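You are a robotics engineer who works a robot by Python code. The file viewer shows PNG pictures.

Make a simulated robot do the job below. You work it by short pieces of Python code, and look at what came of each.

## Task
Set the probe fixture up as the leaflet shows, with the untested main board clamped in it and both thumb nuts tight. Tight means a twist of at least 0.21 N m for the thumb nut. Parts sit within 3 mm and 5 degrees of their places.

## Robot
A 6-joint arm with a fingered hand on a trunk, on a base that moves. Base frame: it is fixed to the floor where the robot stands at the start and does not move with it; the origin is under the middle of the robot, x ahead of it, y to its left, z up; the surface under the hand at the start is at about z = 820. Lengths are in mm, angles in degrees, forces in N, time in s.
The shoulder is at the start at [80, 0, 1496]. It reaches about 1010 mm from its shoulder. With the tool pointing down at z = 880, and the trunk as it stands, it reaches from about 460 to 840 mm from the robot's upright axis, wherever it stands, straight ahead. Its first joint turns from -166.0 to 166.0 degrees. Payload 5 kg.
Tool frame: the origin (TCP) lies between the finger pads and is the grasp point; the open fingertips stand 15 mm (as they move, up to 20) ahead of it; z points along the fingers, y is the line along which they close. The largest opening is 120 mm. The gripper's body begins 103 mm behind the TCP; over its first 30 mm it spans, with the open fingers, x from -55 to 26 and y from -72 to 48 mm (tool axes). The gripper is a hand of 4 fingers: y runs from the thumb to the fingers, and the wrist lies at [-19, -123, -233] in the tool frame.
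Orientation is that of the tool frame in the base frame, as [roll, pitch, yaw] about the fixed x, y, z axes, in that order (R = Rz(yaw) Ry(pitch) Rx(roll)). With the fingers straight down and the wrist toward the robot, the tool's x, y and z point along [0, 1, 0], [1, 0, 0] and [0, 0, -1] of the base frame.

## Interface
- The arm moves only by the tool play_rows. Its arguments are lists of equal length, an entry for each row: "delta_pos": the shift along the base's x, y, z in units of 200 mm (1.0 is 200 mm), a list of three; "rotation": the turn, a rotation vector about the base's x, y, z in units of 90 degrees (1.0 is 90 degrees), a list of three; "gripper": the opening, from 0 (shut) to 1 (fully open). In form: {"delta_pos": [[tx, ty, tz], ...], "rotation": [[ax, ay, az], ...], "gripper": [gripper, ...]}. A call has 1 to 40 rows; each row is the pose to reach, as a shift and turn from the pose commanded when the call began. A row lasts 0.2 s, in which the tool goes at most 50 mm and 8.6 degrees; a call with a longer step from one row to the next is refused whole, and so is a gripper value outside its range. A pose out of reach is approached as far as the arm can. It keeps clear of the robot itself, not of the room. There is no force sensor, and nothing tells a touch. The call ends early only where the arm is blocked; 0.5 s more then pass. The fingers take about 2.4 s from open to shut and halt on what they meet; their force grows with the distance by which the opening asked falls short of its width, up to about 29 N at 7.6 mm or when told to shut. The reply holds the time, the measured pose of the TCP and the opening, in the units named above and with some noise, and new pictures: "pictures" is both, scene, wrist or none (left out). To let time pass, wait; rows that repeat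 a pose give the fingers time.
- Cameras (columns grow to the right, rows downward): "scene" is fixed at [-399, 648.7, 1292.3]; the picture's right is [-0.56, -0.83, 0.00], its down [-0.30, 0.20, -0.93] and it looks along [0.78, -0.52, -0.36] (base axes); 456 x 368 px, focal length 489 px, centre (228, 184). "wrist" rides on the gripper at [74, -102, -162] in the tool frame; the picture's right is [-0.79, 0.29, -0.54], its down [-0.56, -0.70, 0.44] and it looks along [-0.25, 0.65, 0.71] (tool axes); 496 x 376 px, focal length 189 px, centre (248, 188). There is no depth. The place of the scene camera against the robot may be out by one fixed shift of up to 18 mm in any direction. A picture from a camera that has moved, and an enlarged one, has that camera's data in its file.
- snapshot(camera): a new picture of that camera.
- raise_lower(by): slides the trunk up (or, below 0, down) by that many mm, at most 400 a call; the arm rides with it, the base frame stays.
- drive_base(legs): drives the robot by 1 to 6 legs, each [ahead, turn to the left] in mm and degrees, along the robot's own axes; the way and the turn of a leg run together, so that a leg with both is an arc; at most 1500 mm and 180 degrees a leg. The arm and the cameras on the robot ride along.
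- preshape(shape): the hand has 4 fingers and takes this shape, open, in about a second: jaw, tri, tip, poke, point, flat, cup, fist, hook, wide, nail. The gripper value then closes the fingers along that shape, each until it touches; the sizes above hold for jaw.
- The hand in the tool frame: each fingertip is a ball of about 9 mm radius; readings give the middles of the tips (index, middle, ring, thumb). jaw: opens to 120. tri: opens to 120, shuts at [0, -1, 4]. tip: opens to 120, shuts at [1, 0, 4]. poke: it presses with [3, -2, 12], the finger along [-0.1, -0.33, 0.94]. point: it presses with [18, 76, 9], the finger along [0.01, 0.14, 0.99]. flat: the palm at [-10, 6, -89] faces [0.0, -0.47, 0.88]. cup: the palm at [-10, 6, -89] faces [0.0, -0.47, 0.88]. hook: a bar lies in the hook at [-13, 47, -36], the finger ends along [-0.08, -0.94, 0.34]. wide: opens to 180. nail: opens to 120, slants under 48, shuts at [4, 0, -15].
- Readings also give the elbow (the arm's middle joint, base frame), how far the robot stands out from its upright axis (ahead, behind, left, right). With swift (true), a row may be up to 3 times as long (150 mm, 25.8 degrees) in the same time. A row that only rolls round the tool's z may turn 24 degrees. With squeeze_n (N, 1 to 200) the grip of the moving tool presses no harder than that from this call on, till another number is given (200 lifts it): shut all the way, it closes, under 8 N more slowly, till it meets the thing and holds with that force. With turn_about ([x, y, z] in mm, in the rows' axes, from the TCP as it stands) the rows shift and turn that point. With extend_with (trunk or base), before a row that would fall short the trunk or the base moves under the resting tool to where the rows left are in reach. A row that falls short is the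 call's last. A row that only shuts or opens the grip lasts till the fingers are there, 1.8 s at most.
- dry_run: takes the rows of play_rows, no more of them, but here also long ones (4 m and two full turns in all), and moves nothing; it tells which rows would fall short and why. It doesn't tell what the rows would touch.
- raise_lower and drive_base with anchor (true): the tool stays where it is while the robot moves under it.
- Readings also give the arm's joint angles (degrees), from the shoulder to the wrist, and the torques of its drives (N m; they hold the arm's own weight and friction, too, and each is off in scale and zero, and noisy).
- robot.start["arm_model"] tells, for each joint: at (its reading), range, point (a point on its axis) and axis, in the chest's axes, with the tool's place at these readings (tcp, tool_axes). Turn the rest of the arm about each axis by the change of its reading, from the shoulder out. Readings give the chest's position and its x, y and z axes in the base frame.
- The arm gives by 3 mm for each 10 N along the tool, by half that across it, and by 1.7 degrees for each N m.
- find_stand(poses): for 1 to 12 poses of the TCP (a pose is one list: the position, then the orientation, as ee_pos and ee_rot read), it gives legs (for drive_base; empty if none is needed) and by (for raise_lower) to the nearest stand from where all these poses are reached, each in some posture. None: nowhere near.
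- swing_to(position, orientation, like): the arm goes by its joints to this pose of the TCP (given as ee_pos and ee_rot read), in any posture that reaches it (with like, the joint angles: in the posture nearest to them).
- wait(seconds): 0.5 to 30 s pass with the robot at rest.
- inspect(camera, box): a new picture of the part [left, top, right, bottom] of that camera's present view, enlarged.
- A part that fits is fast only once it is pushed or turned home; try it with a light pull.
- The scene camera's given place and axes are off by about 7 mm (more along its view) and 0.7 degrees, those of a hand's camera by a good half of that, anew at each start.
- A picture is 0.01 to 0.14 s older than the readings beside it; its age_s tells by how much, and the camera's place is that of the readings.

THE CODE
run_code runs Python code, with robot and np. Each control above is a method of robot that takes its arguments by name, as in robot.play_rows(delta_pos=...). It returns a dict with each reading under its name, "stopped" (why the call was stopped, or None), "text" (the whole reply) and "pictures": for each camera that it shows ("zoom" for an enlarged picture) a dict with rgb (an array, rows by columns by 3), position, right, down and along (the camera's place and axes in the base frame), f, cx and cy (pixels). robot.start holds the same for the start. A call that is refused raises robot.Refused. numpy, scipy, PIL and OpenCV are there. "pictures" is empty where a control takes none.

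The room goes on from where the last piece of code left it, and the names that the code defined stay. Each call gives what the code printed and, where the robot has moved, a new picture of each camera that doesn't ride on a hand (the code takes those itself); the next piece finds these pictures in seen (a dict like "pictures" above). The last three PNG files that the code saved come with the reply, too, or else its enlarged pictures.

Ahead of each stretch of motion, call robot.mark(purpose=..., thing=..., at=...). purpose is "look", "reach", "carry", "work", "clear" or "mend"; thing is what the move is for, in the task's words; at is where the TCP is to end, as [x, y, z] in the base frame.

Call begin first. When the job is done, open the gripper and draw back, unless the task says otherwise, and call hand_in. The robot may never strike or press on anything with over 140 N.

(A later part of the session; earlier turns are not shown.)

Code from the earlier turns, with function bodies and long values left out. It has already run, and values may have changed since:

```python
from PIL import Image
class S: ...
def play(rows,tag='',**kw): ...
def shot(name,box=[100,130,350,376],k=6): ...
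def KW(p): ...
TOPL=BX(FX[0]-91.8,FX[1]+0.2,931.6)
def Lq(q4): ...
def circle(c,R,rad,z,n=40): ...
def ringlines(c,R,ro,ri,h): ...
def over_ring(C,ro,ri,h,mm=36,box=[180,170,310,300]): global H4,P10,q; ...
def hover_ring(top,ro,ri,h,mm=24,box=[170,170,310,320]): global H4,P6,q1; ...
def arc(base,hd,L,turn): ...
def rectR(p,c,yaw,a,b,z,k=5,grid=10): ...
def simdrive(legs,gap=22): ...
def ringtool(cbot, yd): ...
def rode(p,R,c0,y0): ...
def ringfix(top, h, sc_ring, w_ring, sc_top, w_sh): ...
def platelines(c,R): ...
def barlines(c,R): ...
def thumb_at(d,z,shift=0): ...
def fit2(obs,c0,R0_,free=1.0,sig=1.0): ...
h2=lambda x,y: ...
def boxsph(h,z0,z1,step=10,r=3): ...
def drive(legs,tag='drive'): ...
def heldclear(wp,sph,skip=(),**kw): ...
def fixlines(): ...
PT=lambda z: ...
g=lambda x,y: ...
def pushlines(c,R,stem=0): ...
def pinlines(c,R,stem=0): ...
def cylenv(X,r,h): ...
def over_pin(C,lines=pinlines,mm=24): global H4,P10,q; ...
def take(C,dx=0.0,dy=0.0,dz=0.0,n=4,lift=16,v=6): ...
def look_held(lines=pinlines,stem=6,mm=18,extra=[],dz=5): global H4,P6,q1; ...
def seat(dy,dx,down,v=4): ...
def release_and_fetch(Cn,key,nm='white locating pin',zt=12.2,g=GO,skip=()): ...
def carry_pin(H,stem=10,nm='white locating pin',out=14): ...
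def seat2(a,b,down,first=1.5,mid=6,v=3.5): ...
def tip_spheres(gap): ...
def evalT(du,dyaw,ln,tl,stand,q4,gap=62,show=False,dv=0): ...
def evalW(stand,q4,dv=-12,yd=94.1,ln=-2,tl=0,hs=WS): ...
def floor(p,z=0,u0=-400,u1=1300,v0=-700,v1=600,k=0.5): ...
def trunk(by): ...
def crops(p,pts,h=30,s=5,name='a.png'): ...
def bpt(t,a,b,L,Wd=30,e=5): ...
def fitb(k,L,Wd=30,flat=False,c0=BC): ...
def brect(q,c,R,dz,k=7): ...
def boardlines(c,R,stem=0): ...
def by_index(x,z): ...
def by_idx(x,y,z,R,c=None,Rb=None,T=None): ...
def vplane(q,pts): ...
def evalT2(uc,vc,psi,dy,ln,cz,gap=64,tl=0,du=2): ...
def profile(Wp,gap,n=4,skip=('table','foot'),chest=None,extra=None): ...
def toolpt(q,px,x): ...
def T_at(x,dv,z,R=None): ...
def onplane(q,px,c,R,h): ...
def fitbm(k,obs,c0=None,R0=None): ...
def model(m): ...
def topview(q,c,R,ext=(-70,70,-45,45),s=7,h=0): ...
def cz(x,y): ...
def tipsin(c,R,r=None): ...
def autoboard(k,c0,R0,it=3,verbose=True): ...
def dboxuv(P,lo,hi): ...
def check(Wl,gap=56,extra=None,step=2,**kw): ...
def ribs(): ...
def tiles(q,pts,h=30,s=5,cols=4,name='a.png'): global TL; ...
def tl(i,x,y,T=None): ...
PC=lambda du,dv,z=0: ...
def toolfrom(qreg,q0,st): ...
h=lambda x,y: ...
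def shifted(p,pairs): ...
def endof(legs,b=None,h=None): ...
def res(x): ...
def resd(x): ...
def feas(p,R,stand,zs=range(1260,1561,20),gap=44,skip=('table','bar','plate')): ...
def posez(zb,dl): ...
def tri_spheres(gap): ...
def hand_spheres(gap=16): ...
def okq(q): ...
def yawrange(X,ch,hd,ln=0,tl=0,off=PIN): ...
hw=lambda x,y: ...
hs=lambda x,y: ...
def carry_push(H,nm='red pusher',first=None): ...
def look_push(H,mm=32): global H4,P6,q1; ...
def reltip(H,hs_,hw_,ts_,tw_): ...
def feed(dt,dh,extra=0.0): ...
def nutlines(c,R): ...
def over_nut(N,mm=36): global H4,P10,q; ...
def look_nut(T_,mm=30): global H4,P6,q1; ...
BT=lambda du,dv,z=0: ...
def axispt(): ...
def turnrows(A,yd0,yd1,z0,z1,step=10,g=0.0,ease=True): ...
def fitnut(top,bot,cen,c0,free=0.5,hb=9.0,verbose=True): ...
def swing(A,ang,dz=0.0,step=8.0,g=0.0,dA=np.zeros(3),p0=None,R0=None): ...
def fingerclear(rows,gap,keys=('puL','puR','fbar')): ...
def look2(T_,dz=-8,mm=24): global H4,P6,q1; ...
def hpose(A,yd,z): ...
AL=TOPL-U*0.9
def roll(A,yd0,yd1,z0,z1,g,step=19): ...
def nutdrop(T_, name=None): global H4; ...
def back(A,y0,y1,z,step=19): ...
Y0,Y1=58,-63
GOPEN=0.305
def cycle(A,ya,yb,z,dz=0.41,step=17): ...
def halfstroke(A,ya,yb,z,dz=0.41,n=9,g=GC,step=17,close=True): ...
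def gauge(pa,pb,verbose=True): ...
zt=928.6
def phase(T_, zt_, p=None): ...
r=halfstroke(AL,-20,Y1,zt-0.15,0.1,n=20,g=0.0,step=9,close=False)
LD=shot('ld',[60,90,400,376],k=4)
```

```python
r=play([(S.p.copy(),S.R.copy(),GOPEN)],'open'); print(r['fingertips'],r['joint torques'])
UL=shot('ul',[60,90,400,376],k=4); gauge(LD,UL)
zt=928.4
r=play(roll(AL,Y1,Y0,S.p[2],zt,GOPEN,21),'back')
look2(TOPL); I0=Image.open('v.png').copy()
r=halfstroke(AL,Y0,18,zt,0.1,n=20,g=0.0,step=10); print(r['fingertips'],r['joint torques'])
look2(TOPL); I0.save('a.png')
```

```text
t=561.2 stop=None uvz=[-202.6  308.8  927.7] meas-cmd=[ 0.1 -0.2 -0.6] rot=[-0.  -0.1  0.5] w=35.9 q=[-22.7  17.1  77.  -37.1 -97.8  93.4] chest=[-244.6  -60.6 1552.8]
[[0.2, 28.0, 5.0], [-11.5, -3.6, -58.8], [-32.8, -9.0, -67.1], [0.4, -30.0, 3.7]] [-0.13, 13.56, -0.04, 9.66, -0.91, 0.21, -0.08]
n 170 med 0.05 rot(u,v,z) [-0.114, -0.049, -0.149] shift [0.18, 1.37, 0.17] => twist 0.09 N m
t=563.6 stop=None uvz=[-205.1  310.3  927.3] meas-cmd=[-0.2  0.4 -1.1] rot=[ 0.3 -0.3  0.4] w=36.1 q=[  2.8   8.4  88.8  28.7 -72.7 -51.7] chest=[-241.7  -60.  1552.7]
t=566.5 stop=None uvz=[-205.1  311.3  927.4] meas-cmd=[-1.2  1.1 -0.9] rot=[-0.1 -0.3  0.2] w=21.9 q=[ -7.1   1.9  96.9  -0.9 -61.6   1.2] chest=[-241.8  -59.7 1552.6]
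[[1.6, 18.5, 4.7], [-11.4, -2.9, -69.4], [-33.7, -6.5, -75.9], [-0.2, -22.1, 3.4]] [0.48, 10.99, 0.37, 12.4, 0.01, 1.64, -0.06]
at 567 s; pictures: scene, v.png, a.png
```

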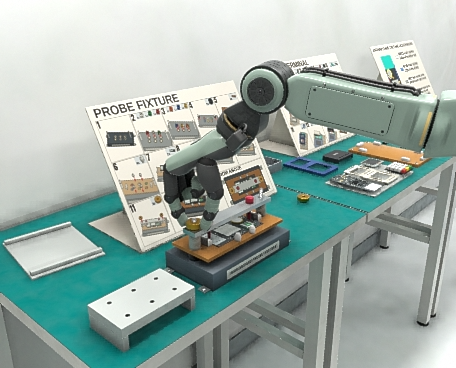

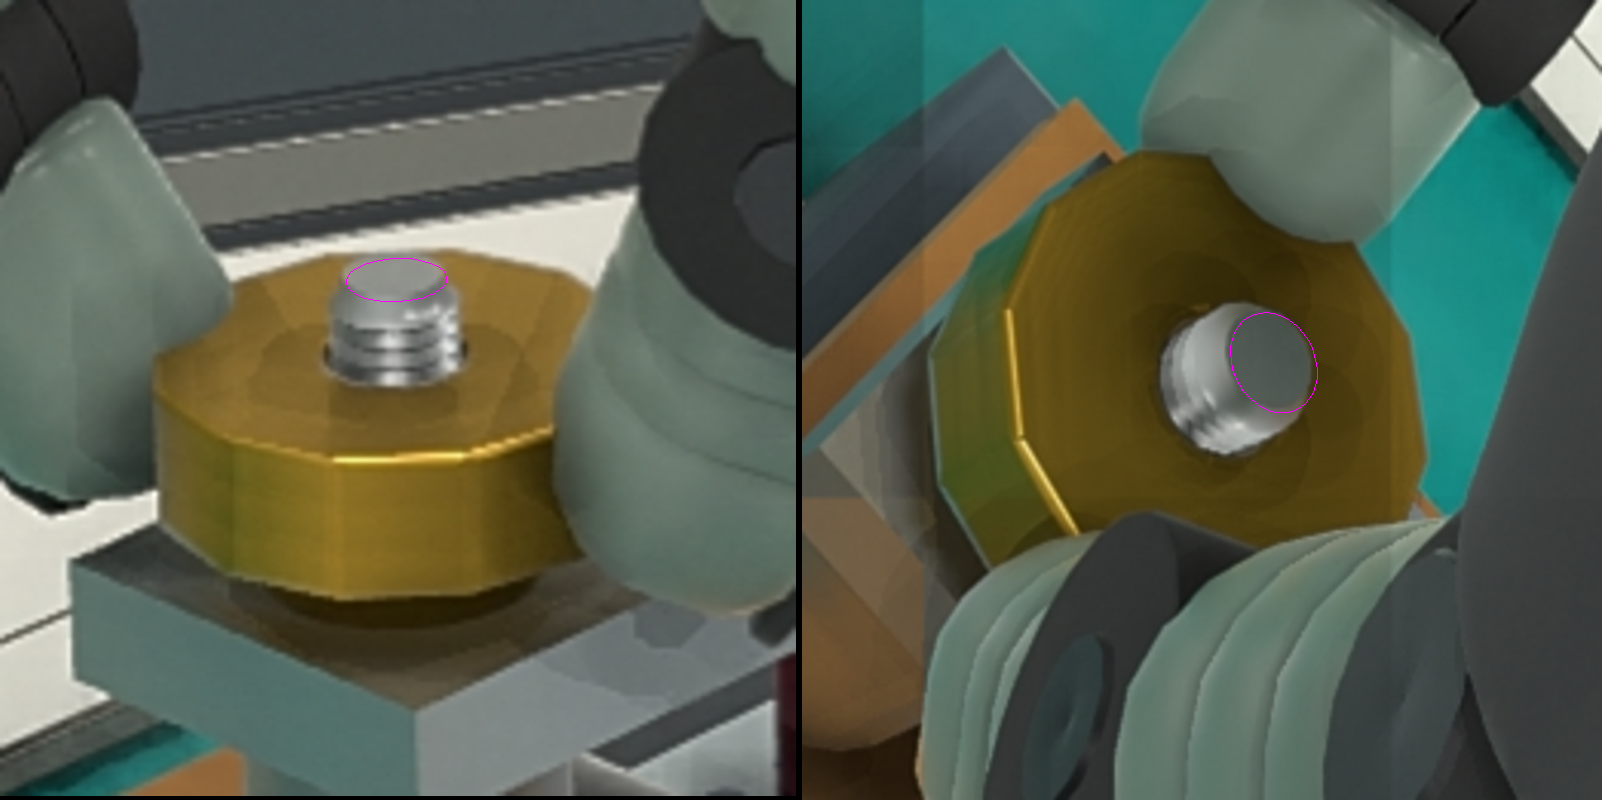

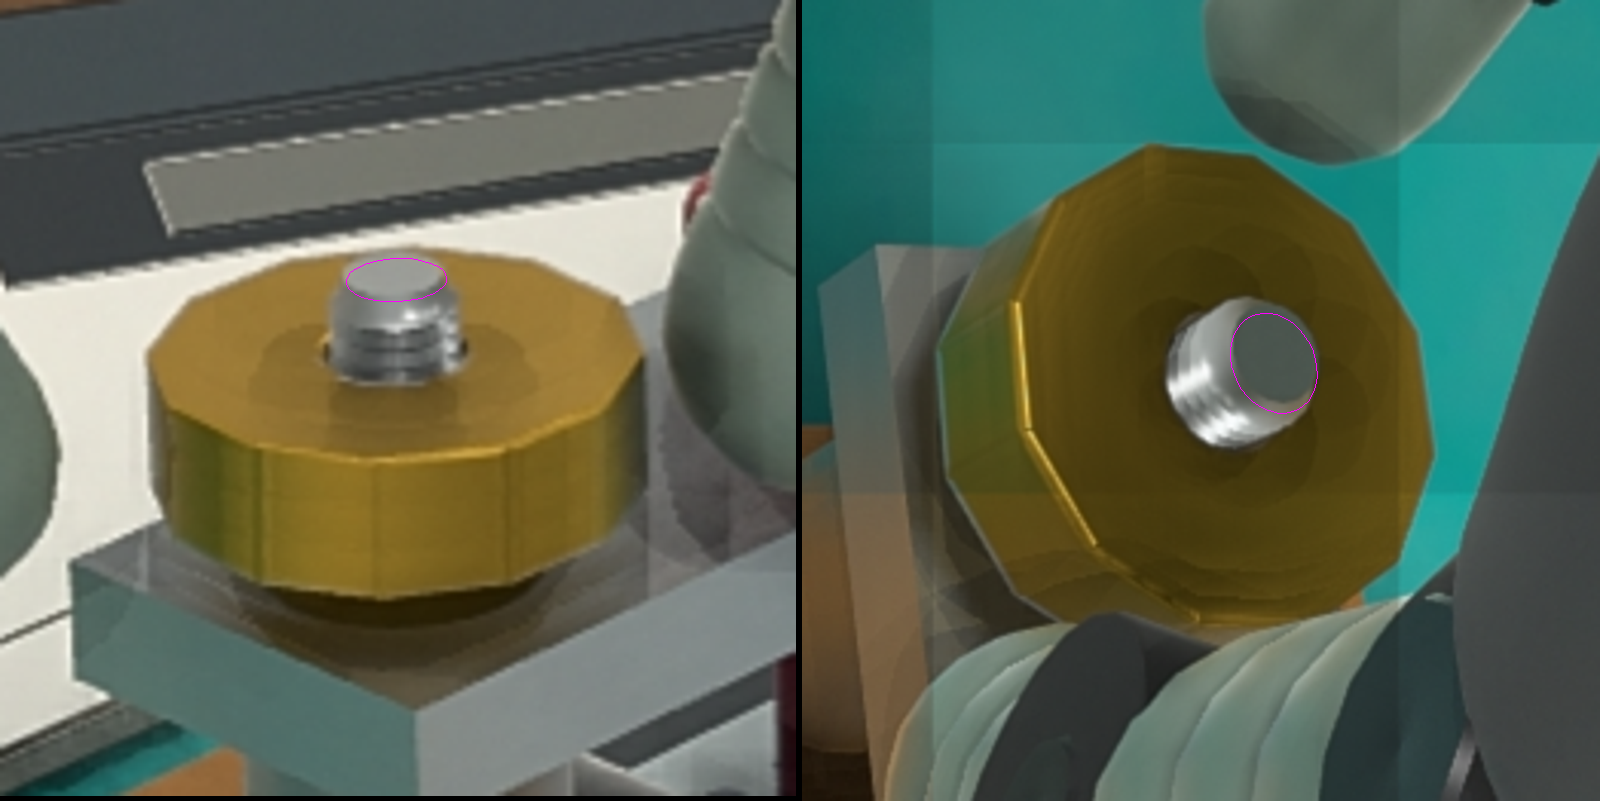

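```python
r=halfstroke(AL,18,-20,zt-0.1,0.05,n=20,g=0.0,step=9,close=False); print(r['fingertips'],r['joint torques'])
look2(TOPL)
```

```text
t=568.1 stop=None uvz=[-203.7  309.9  927.4] meas-cmd=[-0.6  0.  -0.9] rot=[ 0.3 -0.3  0. ] w=22.1 q=[-17.9   5.1  93.1 -28.7 -74.2  52.1] chest=[-242.   -59.5 1552.6]
[[1.6, 18.5, 4.7], [-11.4, -2.9, -69.4], [-33.7, -6.5, -75.9], [-0.2, -22.1, 3.4]] [-0.3, 12.39, -0.09, 12.62, -0.93, 1.55, 0.03]
at 568 s; pictures: scene, v.png
```

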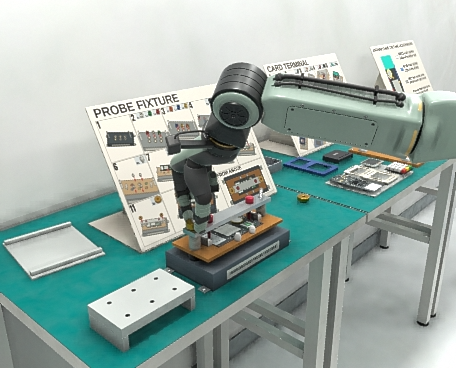

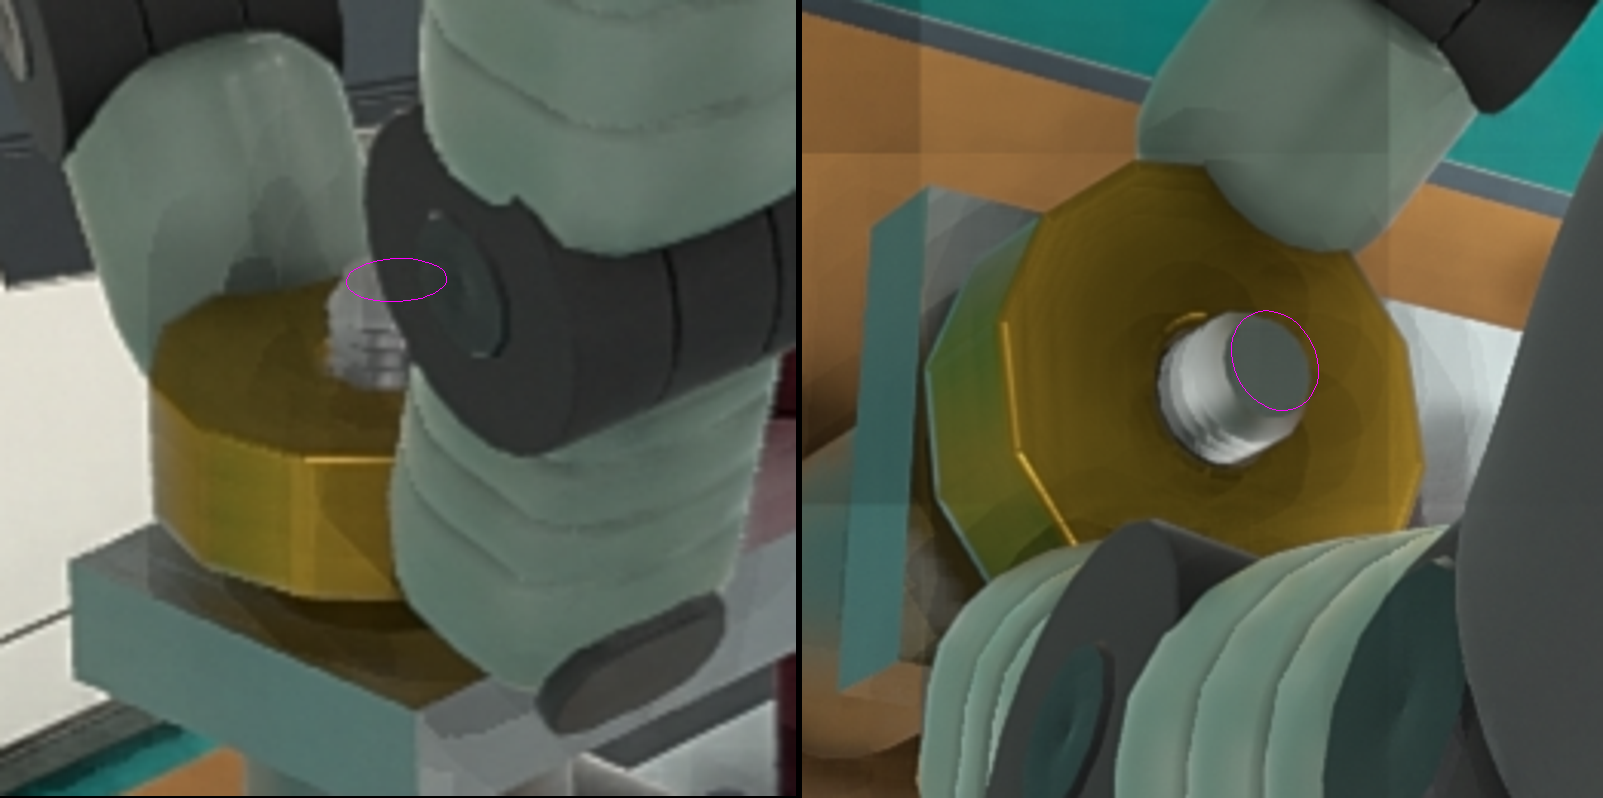

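```python
r=halfstroke(AL,-20,Y1,zt-0.15,0.05,n=20,g=0.0,step=9,close=False); print(r['fingertips'],r['joint torques'])
look2(TOPL); LD=shot('ld',[60,90,400,376],k=4)
```

```text
t=569.7 stop=None uvz=[-202.8  308.3  927.8] meas-cmd=[-0.1 -0.6 -0.4] rot=[-0.4 -0.   0.2] w=21.3 q=[-22.9  17.1  77.  -37.4 -98.   93.8] chest=[-242.   -59.6 1552.6]
[[2.7, 17.3, 4.3], [-11.0, -3.0, -70.2], [-33.1, -4.7, -78.5], [-0.2, -22.1, 3.4]] [0.73, 15.08, -0.3, 10.71, -1.48, 0.52, -0.01]
at 570 s; pictures: scene, v.png
```

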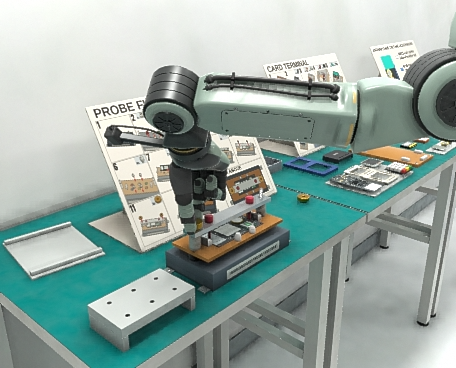

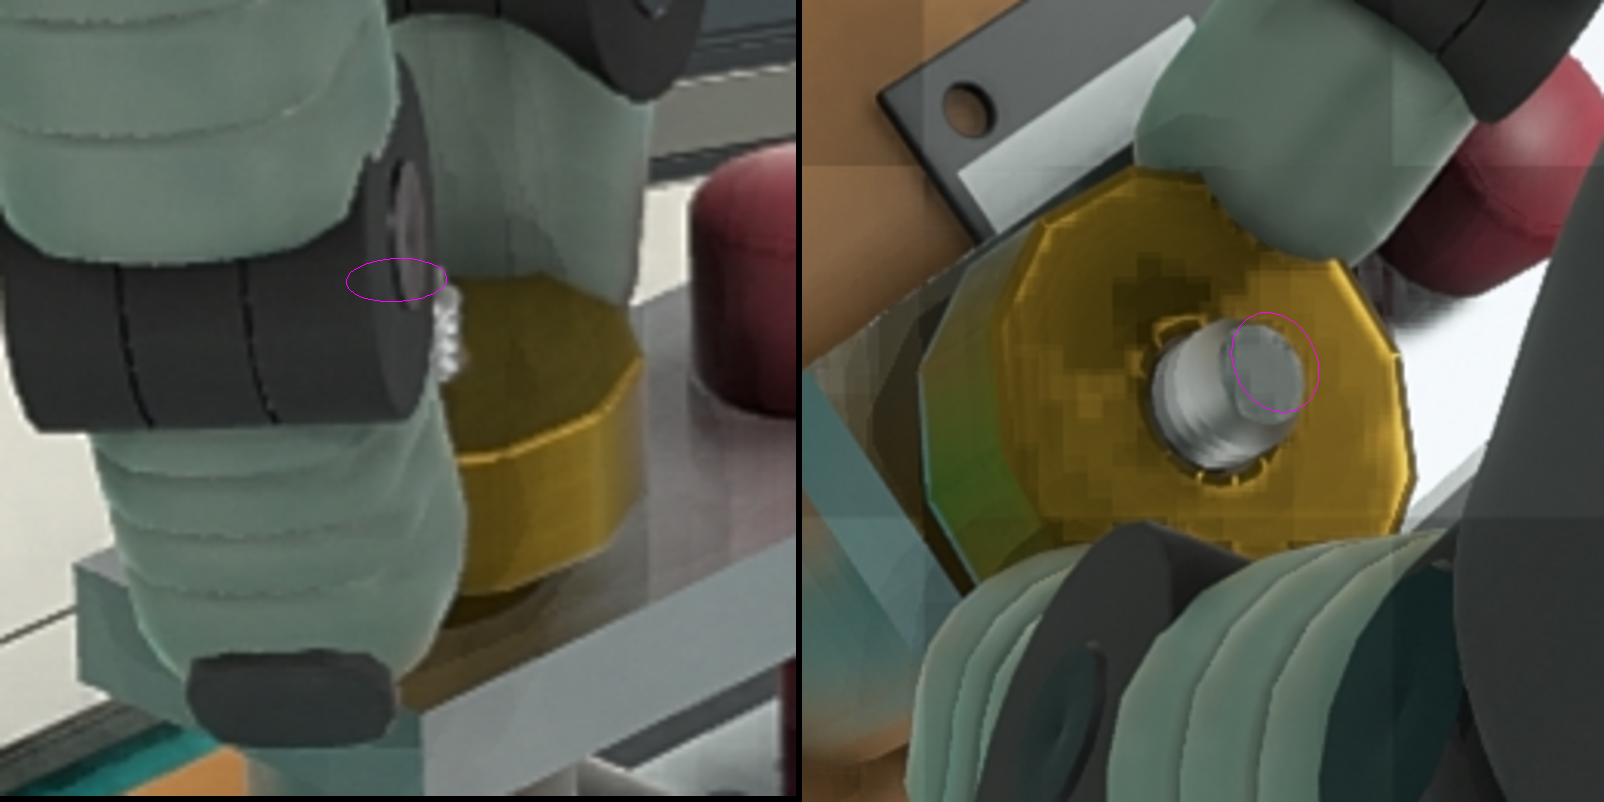

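```python
r=play([(S.p.copy(),S.R.copy(),GOPEN)],'open'); print(r['fingertips'],r['joint torques'])
UL=shot('ul',[60,90,400,376],k=4); gauge(LD,UL)
zt=928.2
r=play(roll(AL,Y1,Y0,S.p[2],zt,GOPEN,21),'back')
look2(TOPL); I0=Image.open('v.png').copy()
r=halfstroke(AL,Y0,18,zt,0.0,n=20,g=0.0,step=10); print(r['fingertips'],r['joint torques'])
look2(TOPL); I0.save('a.png')
```

```text
t=571.4 stop=None uvz=[-202.4  309.1  928.2] meas-cmd=[0.3 0.2 0. ] rot=[-0.4 -0.   0.3] w=35.1 q=[-22.8  17.2  77.  -37.3 -98.1  93.5] chest=[-242.1  -60.  1552.7]
[[-0.2, 27.0, 4.3], [-12.3, -3.6, -58.4], [-33.2, -9.1, -65.9], [-0.1, -28.1, 3.2]] [-0.02, 13.19, 0.22, 9.7, -0.91, 0.16, -0.03]
n 174 med 0.04 rot(u,v,z) [-0.078, 0.02, 0.08] shift [0.68, 1.0, 0.83] => twist -0.05 N m
t=574.5 stop=None uvz=[-203.3  310.5  927.3] meas-cmd=[ 1.6  0.6 -0.9] rot=[ 0.4 -0.1  0.3] w=35.1 q=[  2.9   8.5  88.8  28.5 -72.9 -51.5] chest=[-242.2  -60.  1552.7]
t=576.8 stop=None uvz=[-203.6  310.6  928.3] meas-cmd=[0.4 0.4 0.1] rot=[ 0.  -0.2  0.1] w=23.8 q=[ -7.    1.9  96.9  -0.9 -61.6   1.2] chest=[-244.3  -62.1 1551.9]
[[1.0, 19.5, 4.5], [-10.6, -3.6, -68.3], [-32.3, -4.4, -78.5], [0.6, -22.0, 3.6]] [-0.41, 10.81, 0.07, 12.18, 0.17, 1.71, -0.04]
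at 577 s; pictures: scene, v.png, a.png
```

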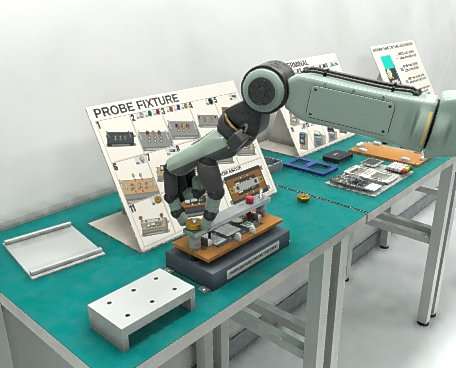

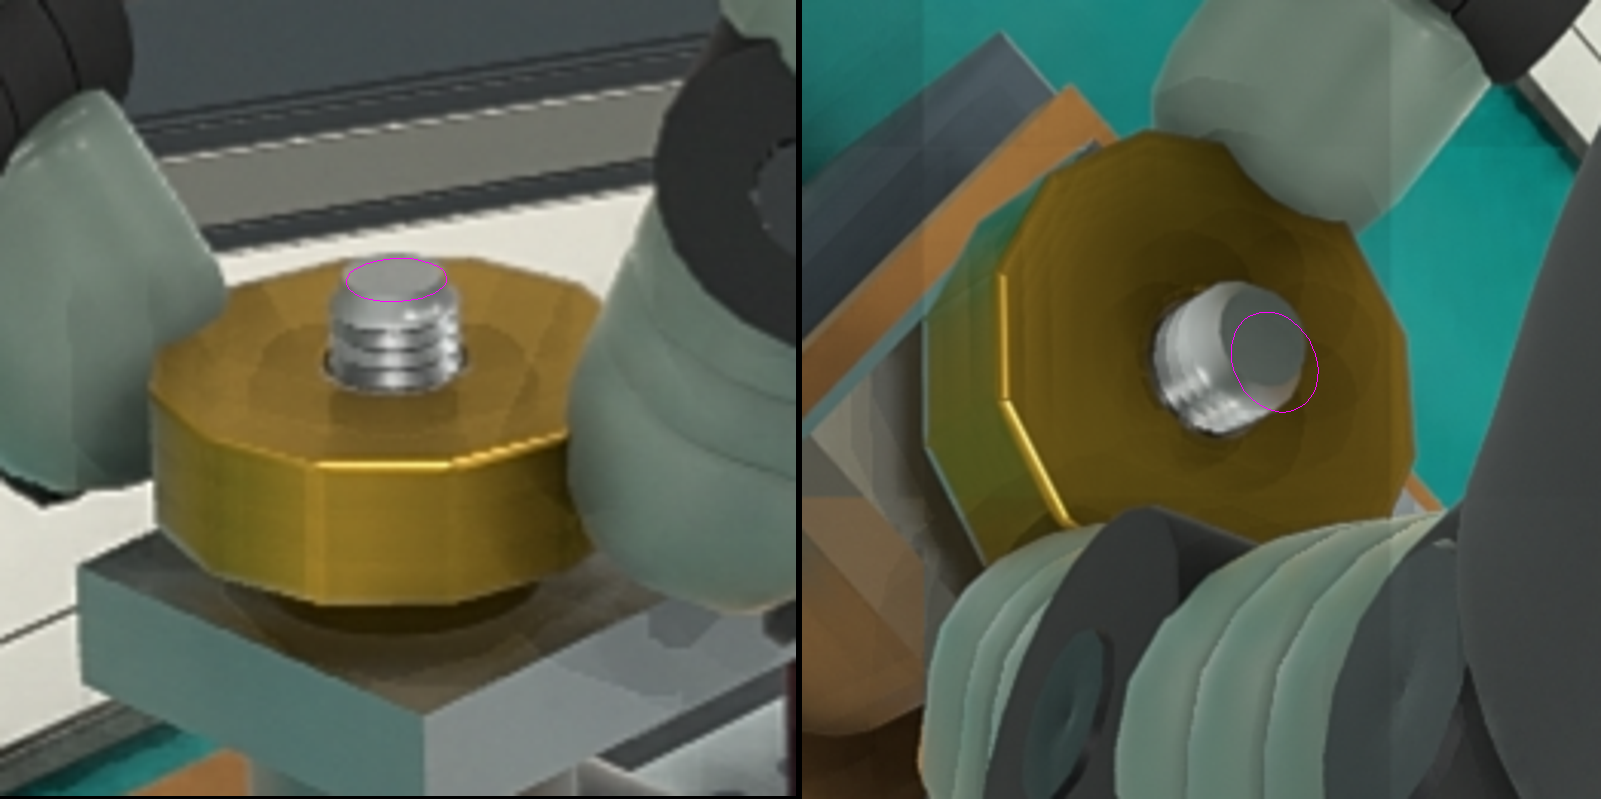

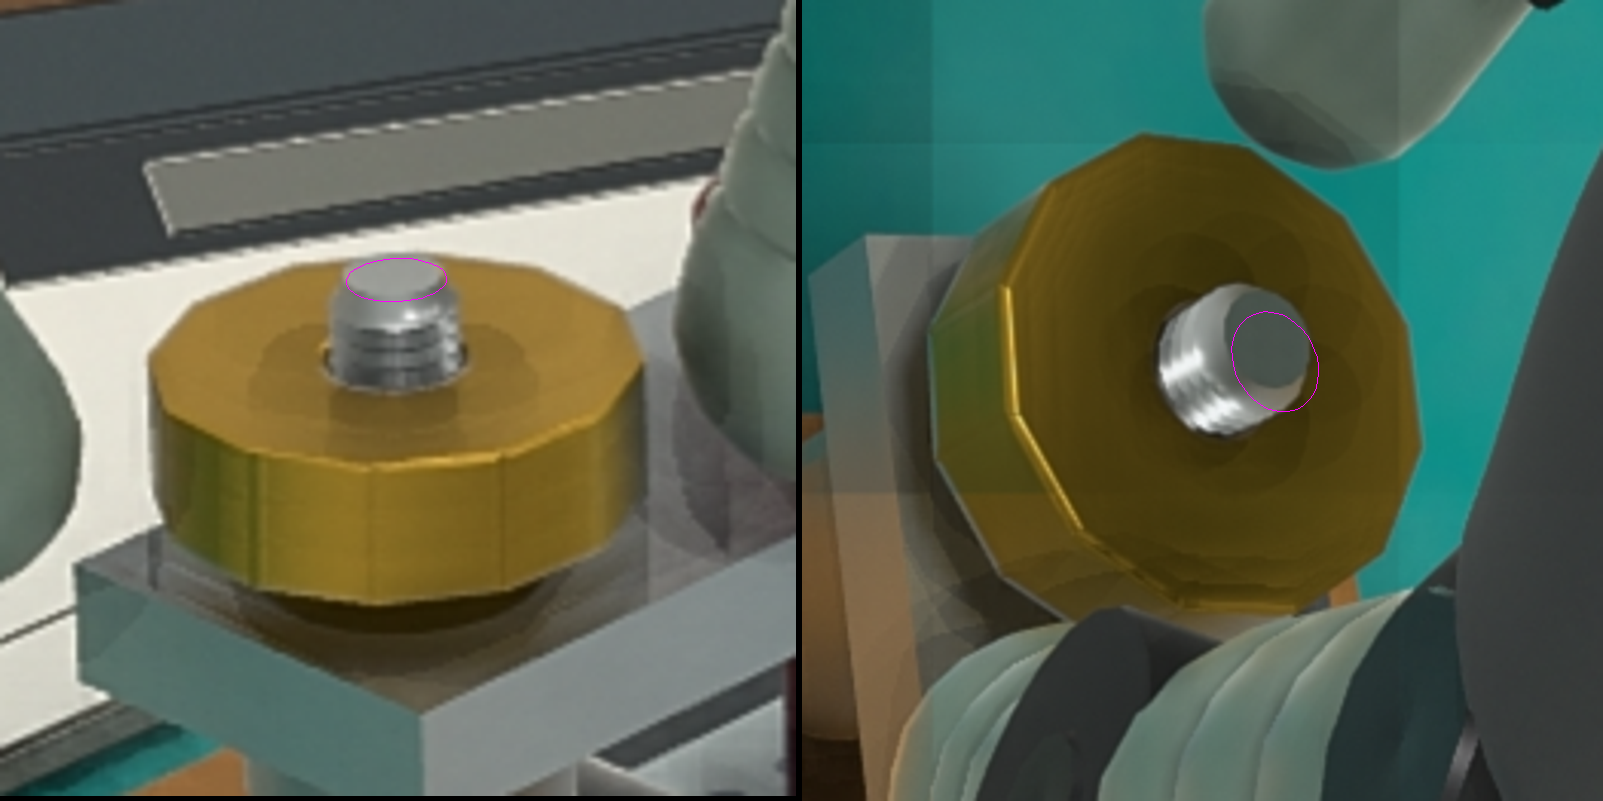

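```python
r=halfstroke(AL,18,-20,zt,0.0,n=20,g=0.0,step=9,close=False); print(r['fingertips'],r['joint torques'])
look2(TOPL)
```

```text
t=578.5 stop=None uvz=[-203.1  310.1  928.3] meas-cmd=[-0.   0.3  0.1] rot=[-0.  -0.2  0.4] w=23.1 q=[-17.9   5.1  93.  -28.7 -74.1  51.8] chest=[-244.9  -60.7 1552.5]
[[1.1, 19.0, 4.4], [-10.6, -3.6, -68.3], [-32.3, -4.4, -78.5], [0.4, -21.5, 4.2]] [0.24, 12.35, 0.31, 11.06, -1.04, 1.74, 0.11]
at 579 s; pictures: scene, v.png
```

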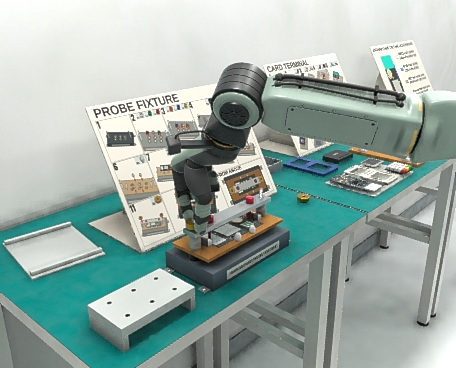

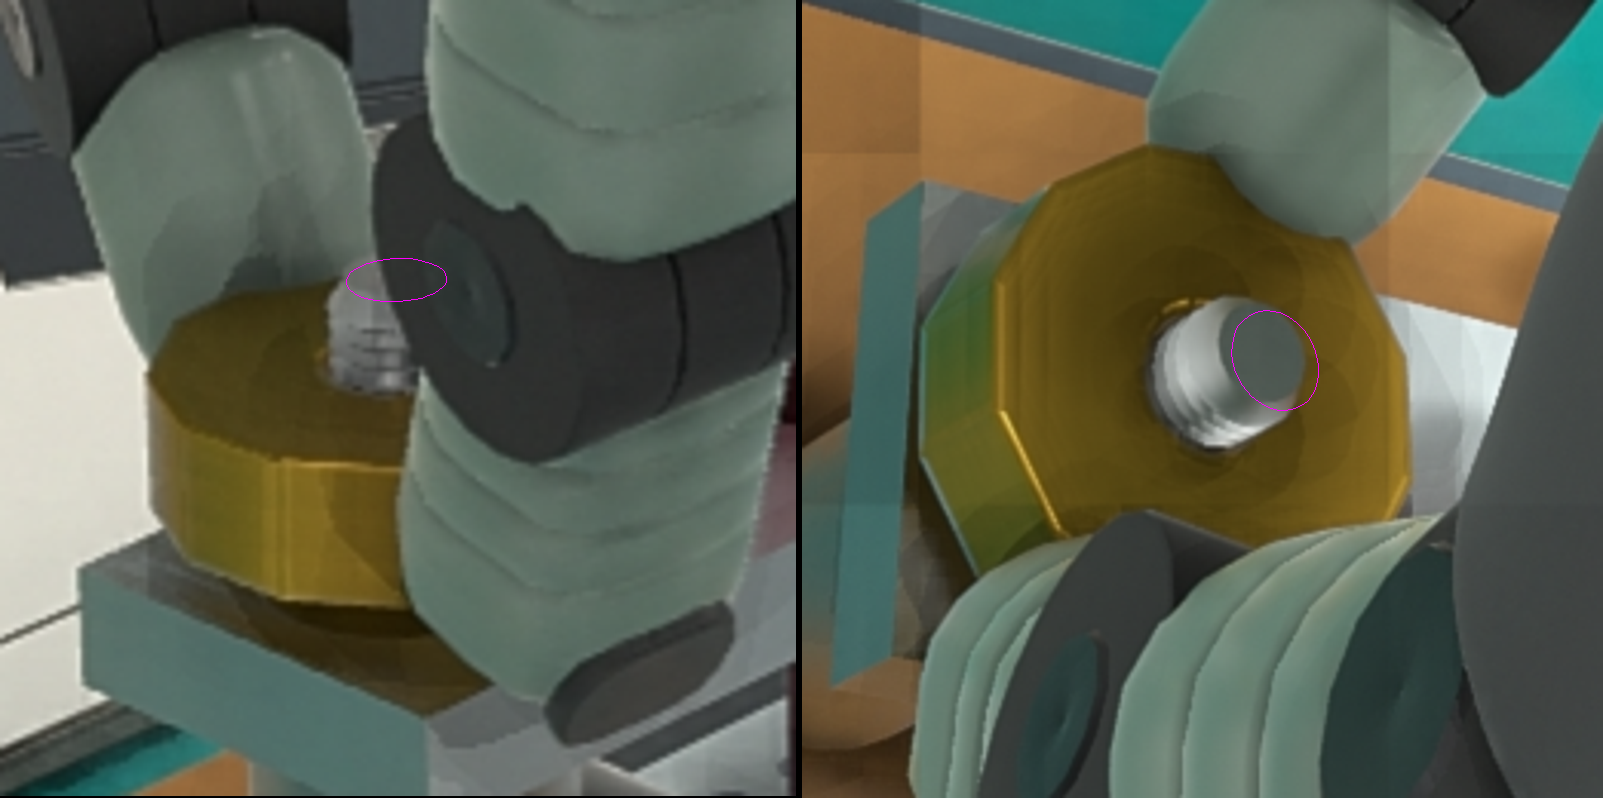

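```python
r=halfstroke(AL,-20,Y1,zt,0.0,n=20,g=0.0,step=9,close=False); print(r['fingertips'],r['joint torques'])
look2(TOPL); LD=shot('ld',[60,90,400,376],k=4)
```

```text
t=580.1 stop=None uvz=[-203.9  309.   927. ] meas-cmd=[-1.3  0.1 -1.2] rot=[-0.3 -0.1  0.4] w=23.1 q=[-23.   17.1  76.8 -37.4 -97.9  93.7] chest=[-244.5  -60.4 1552.4]
[[1.1, 19.0, 4.4], [-10.6, -3.6, -68.3], [-32.3, -4.4, -78.5], [-0.6, -21.6, 2.6]] [0.58, 14.51, -0.03, 9.34, -1.54, 0.25, 0.16]
at 580 s; pictures: scene, v.png
```

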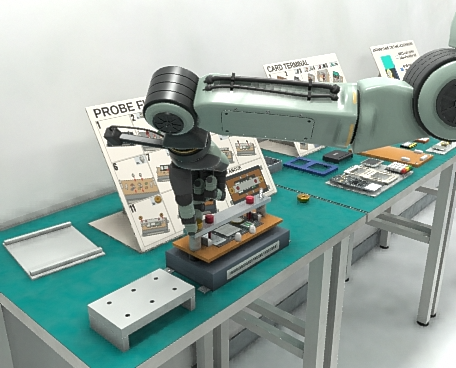

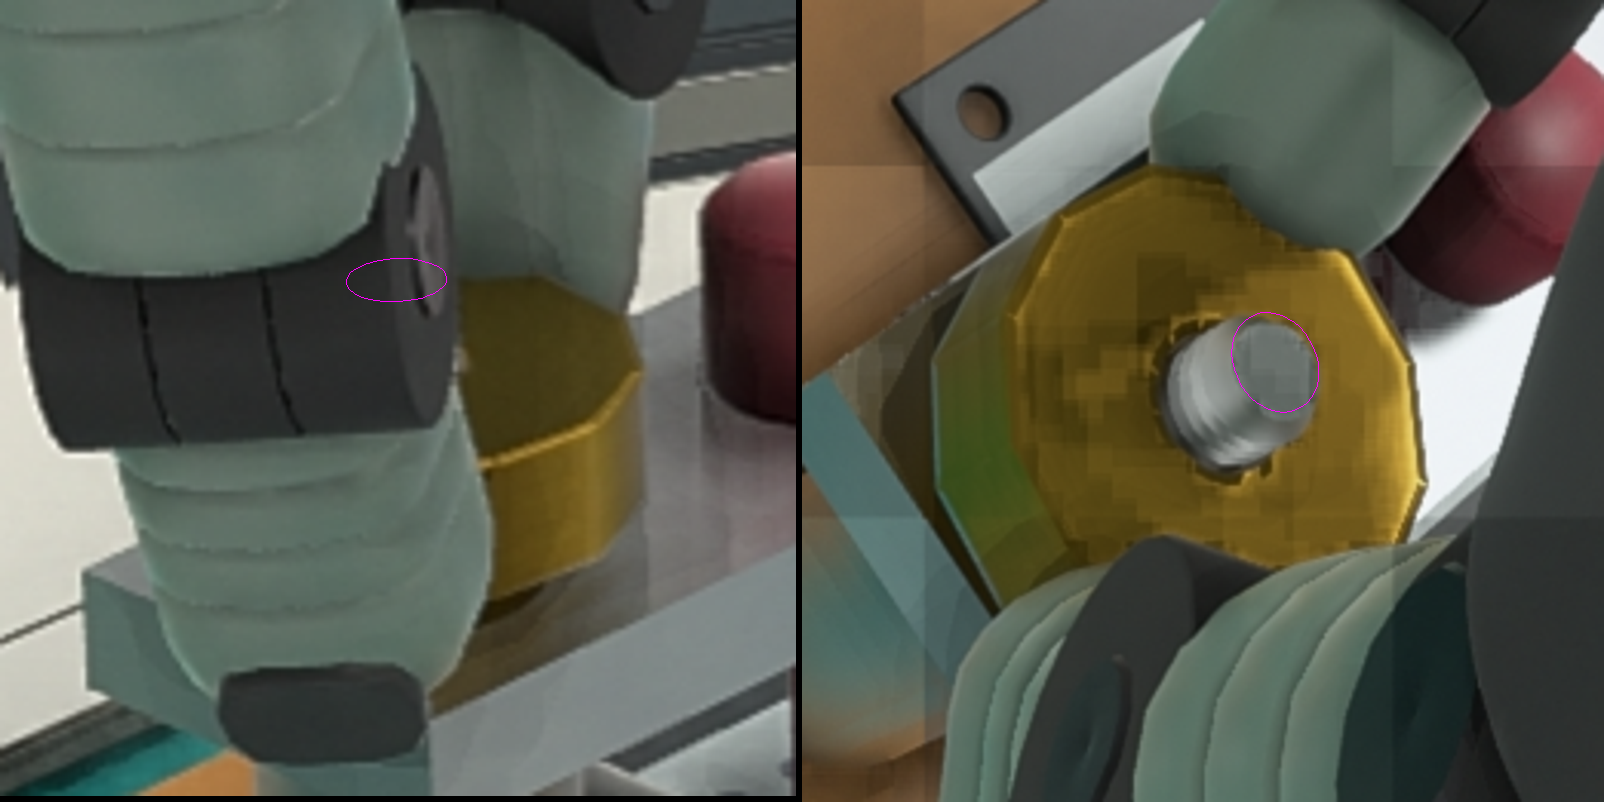

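```python
r=play([(S.p.copy(),S.R.copy(),GOPEN)],'open'); print(r['fingertips'],r['joint torques'])
UL=shot('ul',[60,90,400,376],k=4); gauge(LD,UL)
zt=928.2
r=play(roll(AL,Y1,Y0,S.p[2],zt,GOPEN,21),'back')
look2(TOPL); I0=Image.open('v.png').copy()
r=halfstroke(AL,Y0,23,zt,0.0,n=20,g=0.0,step=9); print(r['fingertips'],r['joint torques'])
look2(TOPL); I0.save('a.png')
```

```text
t=581.6 stop=None uvz=[-202.1  308.6  927.3] meas-cmd=[ 0.6 -0.3 -0.9] rot=[-0.6 -0.1  0.3] w=37.4 q=[-22.8  17.3  76.6 -37.3 -97.9  93.6] chest=[-244.1  -61.7 1552.9]
[[-0.7, 26.8, 4.2], [-11.5, -3.9, -56.6], [-33.0, -7.7, -66.1], [0.0, -29.7, 3.1]] [-0.37, 14.14, -0.05, 9.43, -0.86, 0.1, 0.0]
n 179 med 0.02 rot(u,v,z) [-0.211, -0.05, -0.041] shift [1.01, 0.52, -0.11] => twist 0.02 N m
t=584.1 stop=None uvz=[-204.1  310.1  928.4] meas-cmd=[0.8 0.2 0.2] rot=[ 0.  -0.2  0.4] w=37.4 q=[  2.8   8.5  88.8  28.3 -72.9 -51.6] chest=[-244.6  -62.2 1552.9]
t=586.4 stop=None uvz=[-203.5  310.8  927.8] meas-cmd=[ 0.6  0.6 -0.4] rot=[-0.  -0.3  0.5] w=24.0 q=[ -5.4   2.2  96.4   3.9 -61.6  -6.7] chest=[-244.1  -61.9 1552.9]
[[2.9, 17.9, 4.8], [-10.9, -4.2, -68.7], [-32.9, -4.6, -78.3], [-1.5, -22.2, 3.1]] [-0.07, 10.48, -0.08, 10.41, 0.26, 1.61, 0.05]
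at 586 s; pictures: scene, v.png, a.png
```

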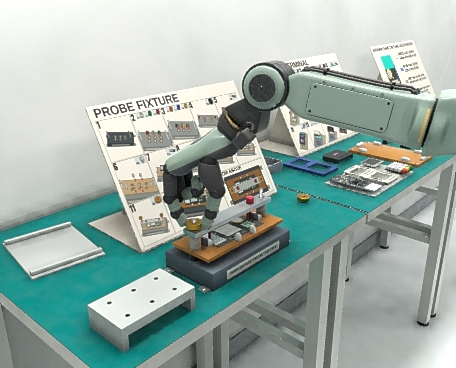

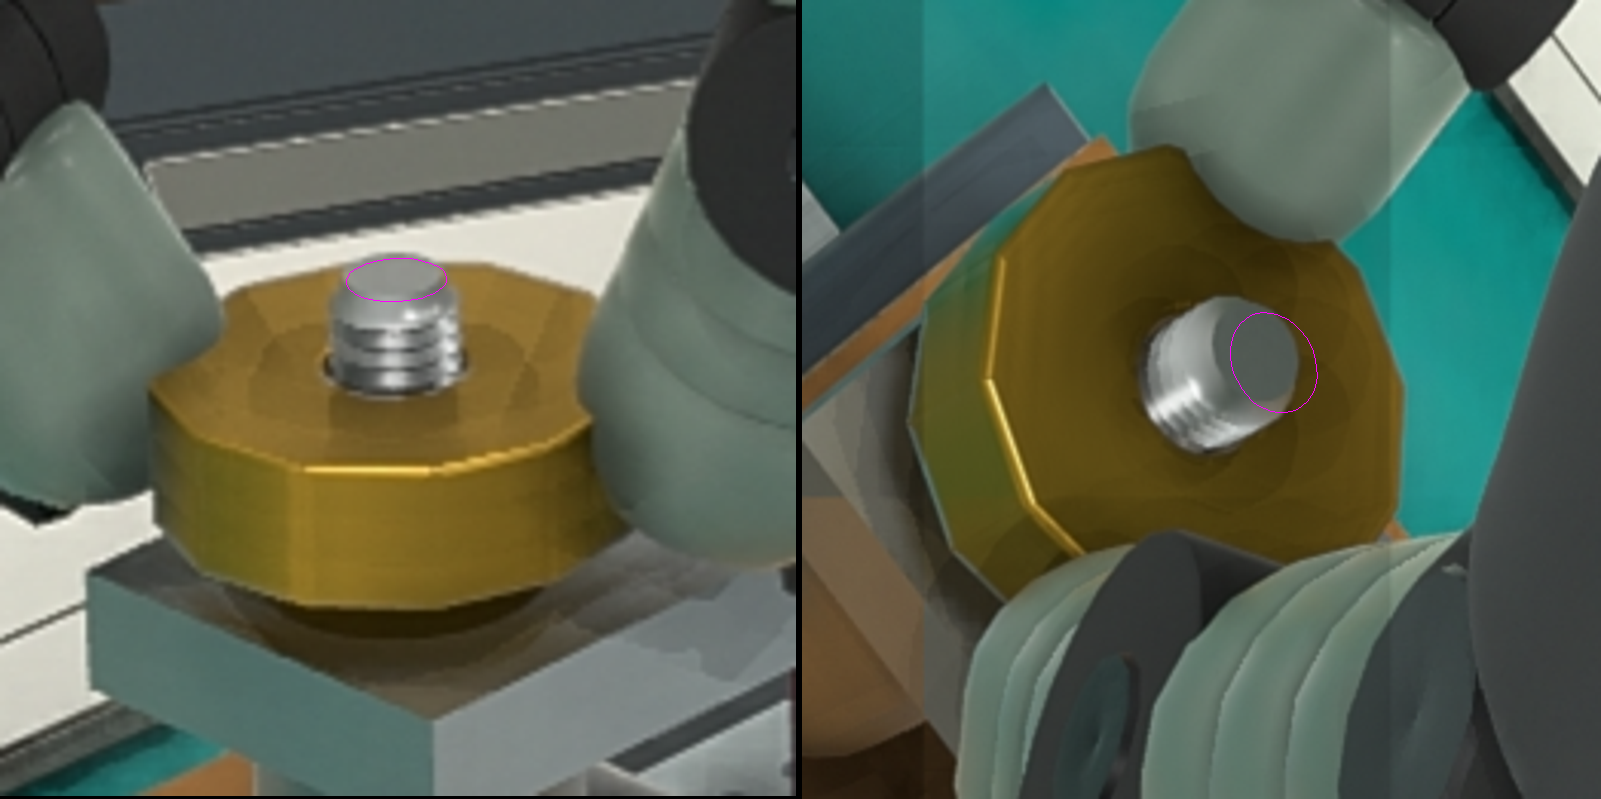

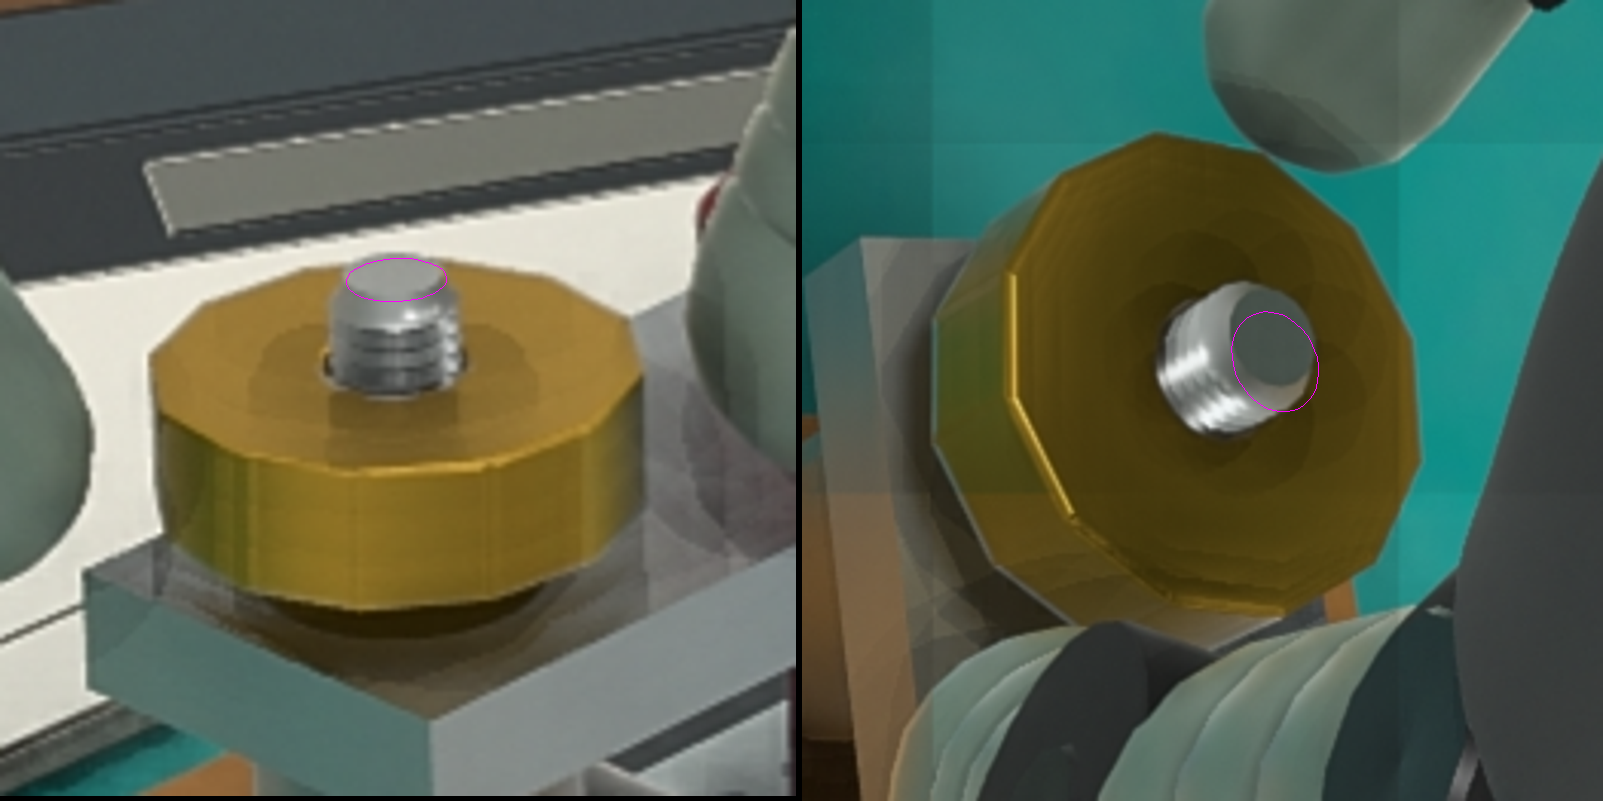

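```python
def avg(n=12):
    P=[];Rs=[]
    for i in range(n):
        w_=robot.inspect(camera='wrist',box=[0,0,40,30])['pictures']['zoom']; P.append(w_['position']); Rs.append(np.array([w_['right'],w_['down'],w_['along']]))
    return np.array(P),np.array(Rs)
P_,R_=avg(6); print(P_.std(0),R_.std(0).max())
r=halfstroke(AL,23,8,zt,0.0,n=29,g=0.0,step=5,close=False); print(r['fingertips'],r['joint torques'])
look2(TOPL); LD=shot('ld',[60,90,400,376],k=4); I=Image.open('v.png'); I.save('v.png')
```

```text
[0. 0. 0.] 1.1102230246251565e-16
t=587.5 stop=None uvz=[-203.3  310.4  927.7] meas-cmd=[ 0.4  0.2 -0.5] rot=[ 0.3 -0.1  0.7] w=22.2 q=[ -9.8   1.8  97.   -8.8 -62.5  14.9] chest=[-244.1  -61.8 1552.9]
[[2.9, 17.9, 4.8], [-10.9, -4.2, -68.7], [-32.9, -4.6, -78.3], [-2.9, -22.3, 2.8]] [-0.1, 10.95, -0.37, 10.81, -0.05, 1.57, 0.04]
at 587 s; pictures: scene, v.png
```

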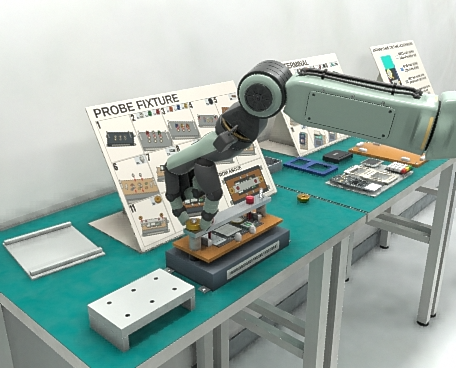

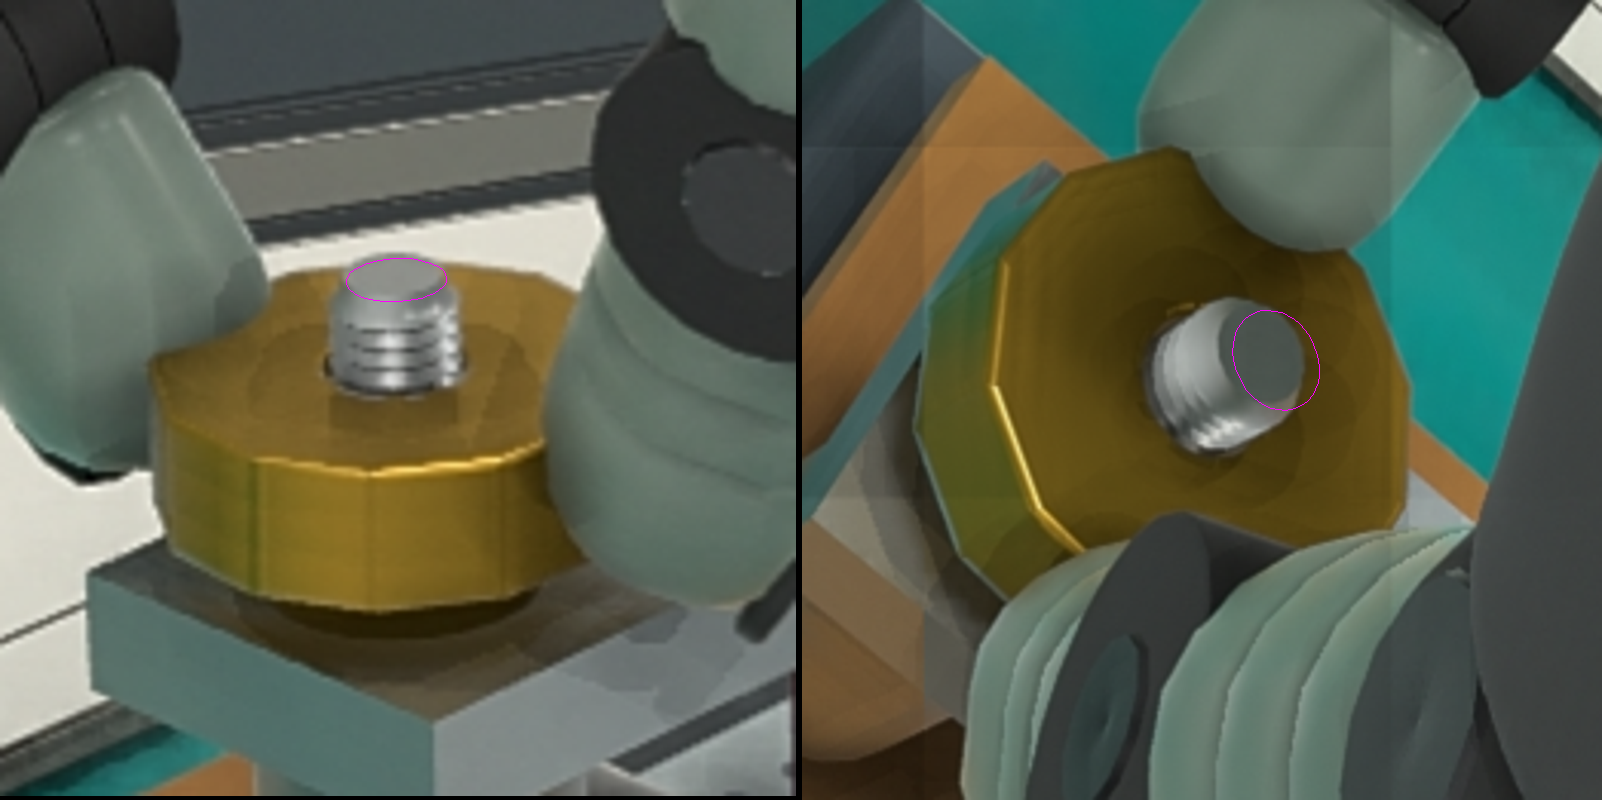

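```python
r=halfstroke(AL,8,-12,zt,0.0,n=29,g=0.0,step=5,close=False); print(r['fingertips'],r['joint torques'])
look2(TOPL); LD=shot('ld',[60,90,400,376],k=4); I=Image.open('v.png'); I.save('v.png')
```

```text
t=588.7 stop=None uvz=[-202.   310.2  926.8] meas-cmd=[ 1.3  0.2 -1.4] rot=[ 0.1 -0.3  0.8] w=22.2 q=[-15.8   3.4  95.  -24.  -69.6  41.8] chest=[-244.2  -61.9 1552.8]
[[2.9, 17.9, 4.8], [-10.9, -4.2, -68.7], [-32.9, -4.6, -78.3], [-1.9, -21.0, 2.5]] [-0.21, 11.83, 0.12, 11.13, -0.3, 1.39, 0.24]
at 589 s; pictures: scene, v.png
```

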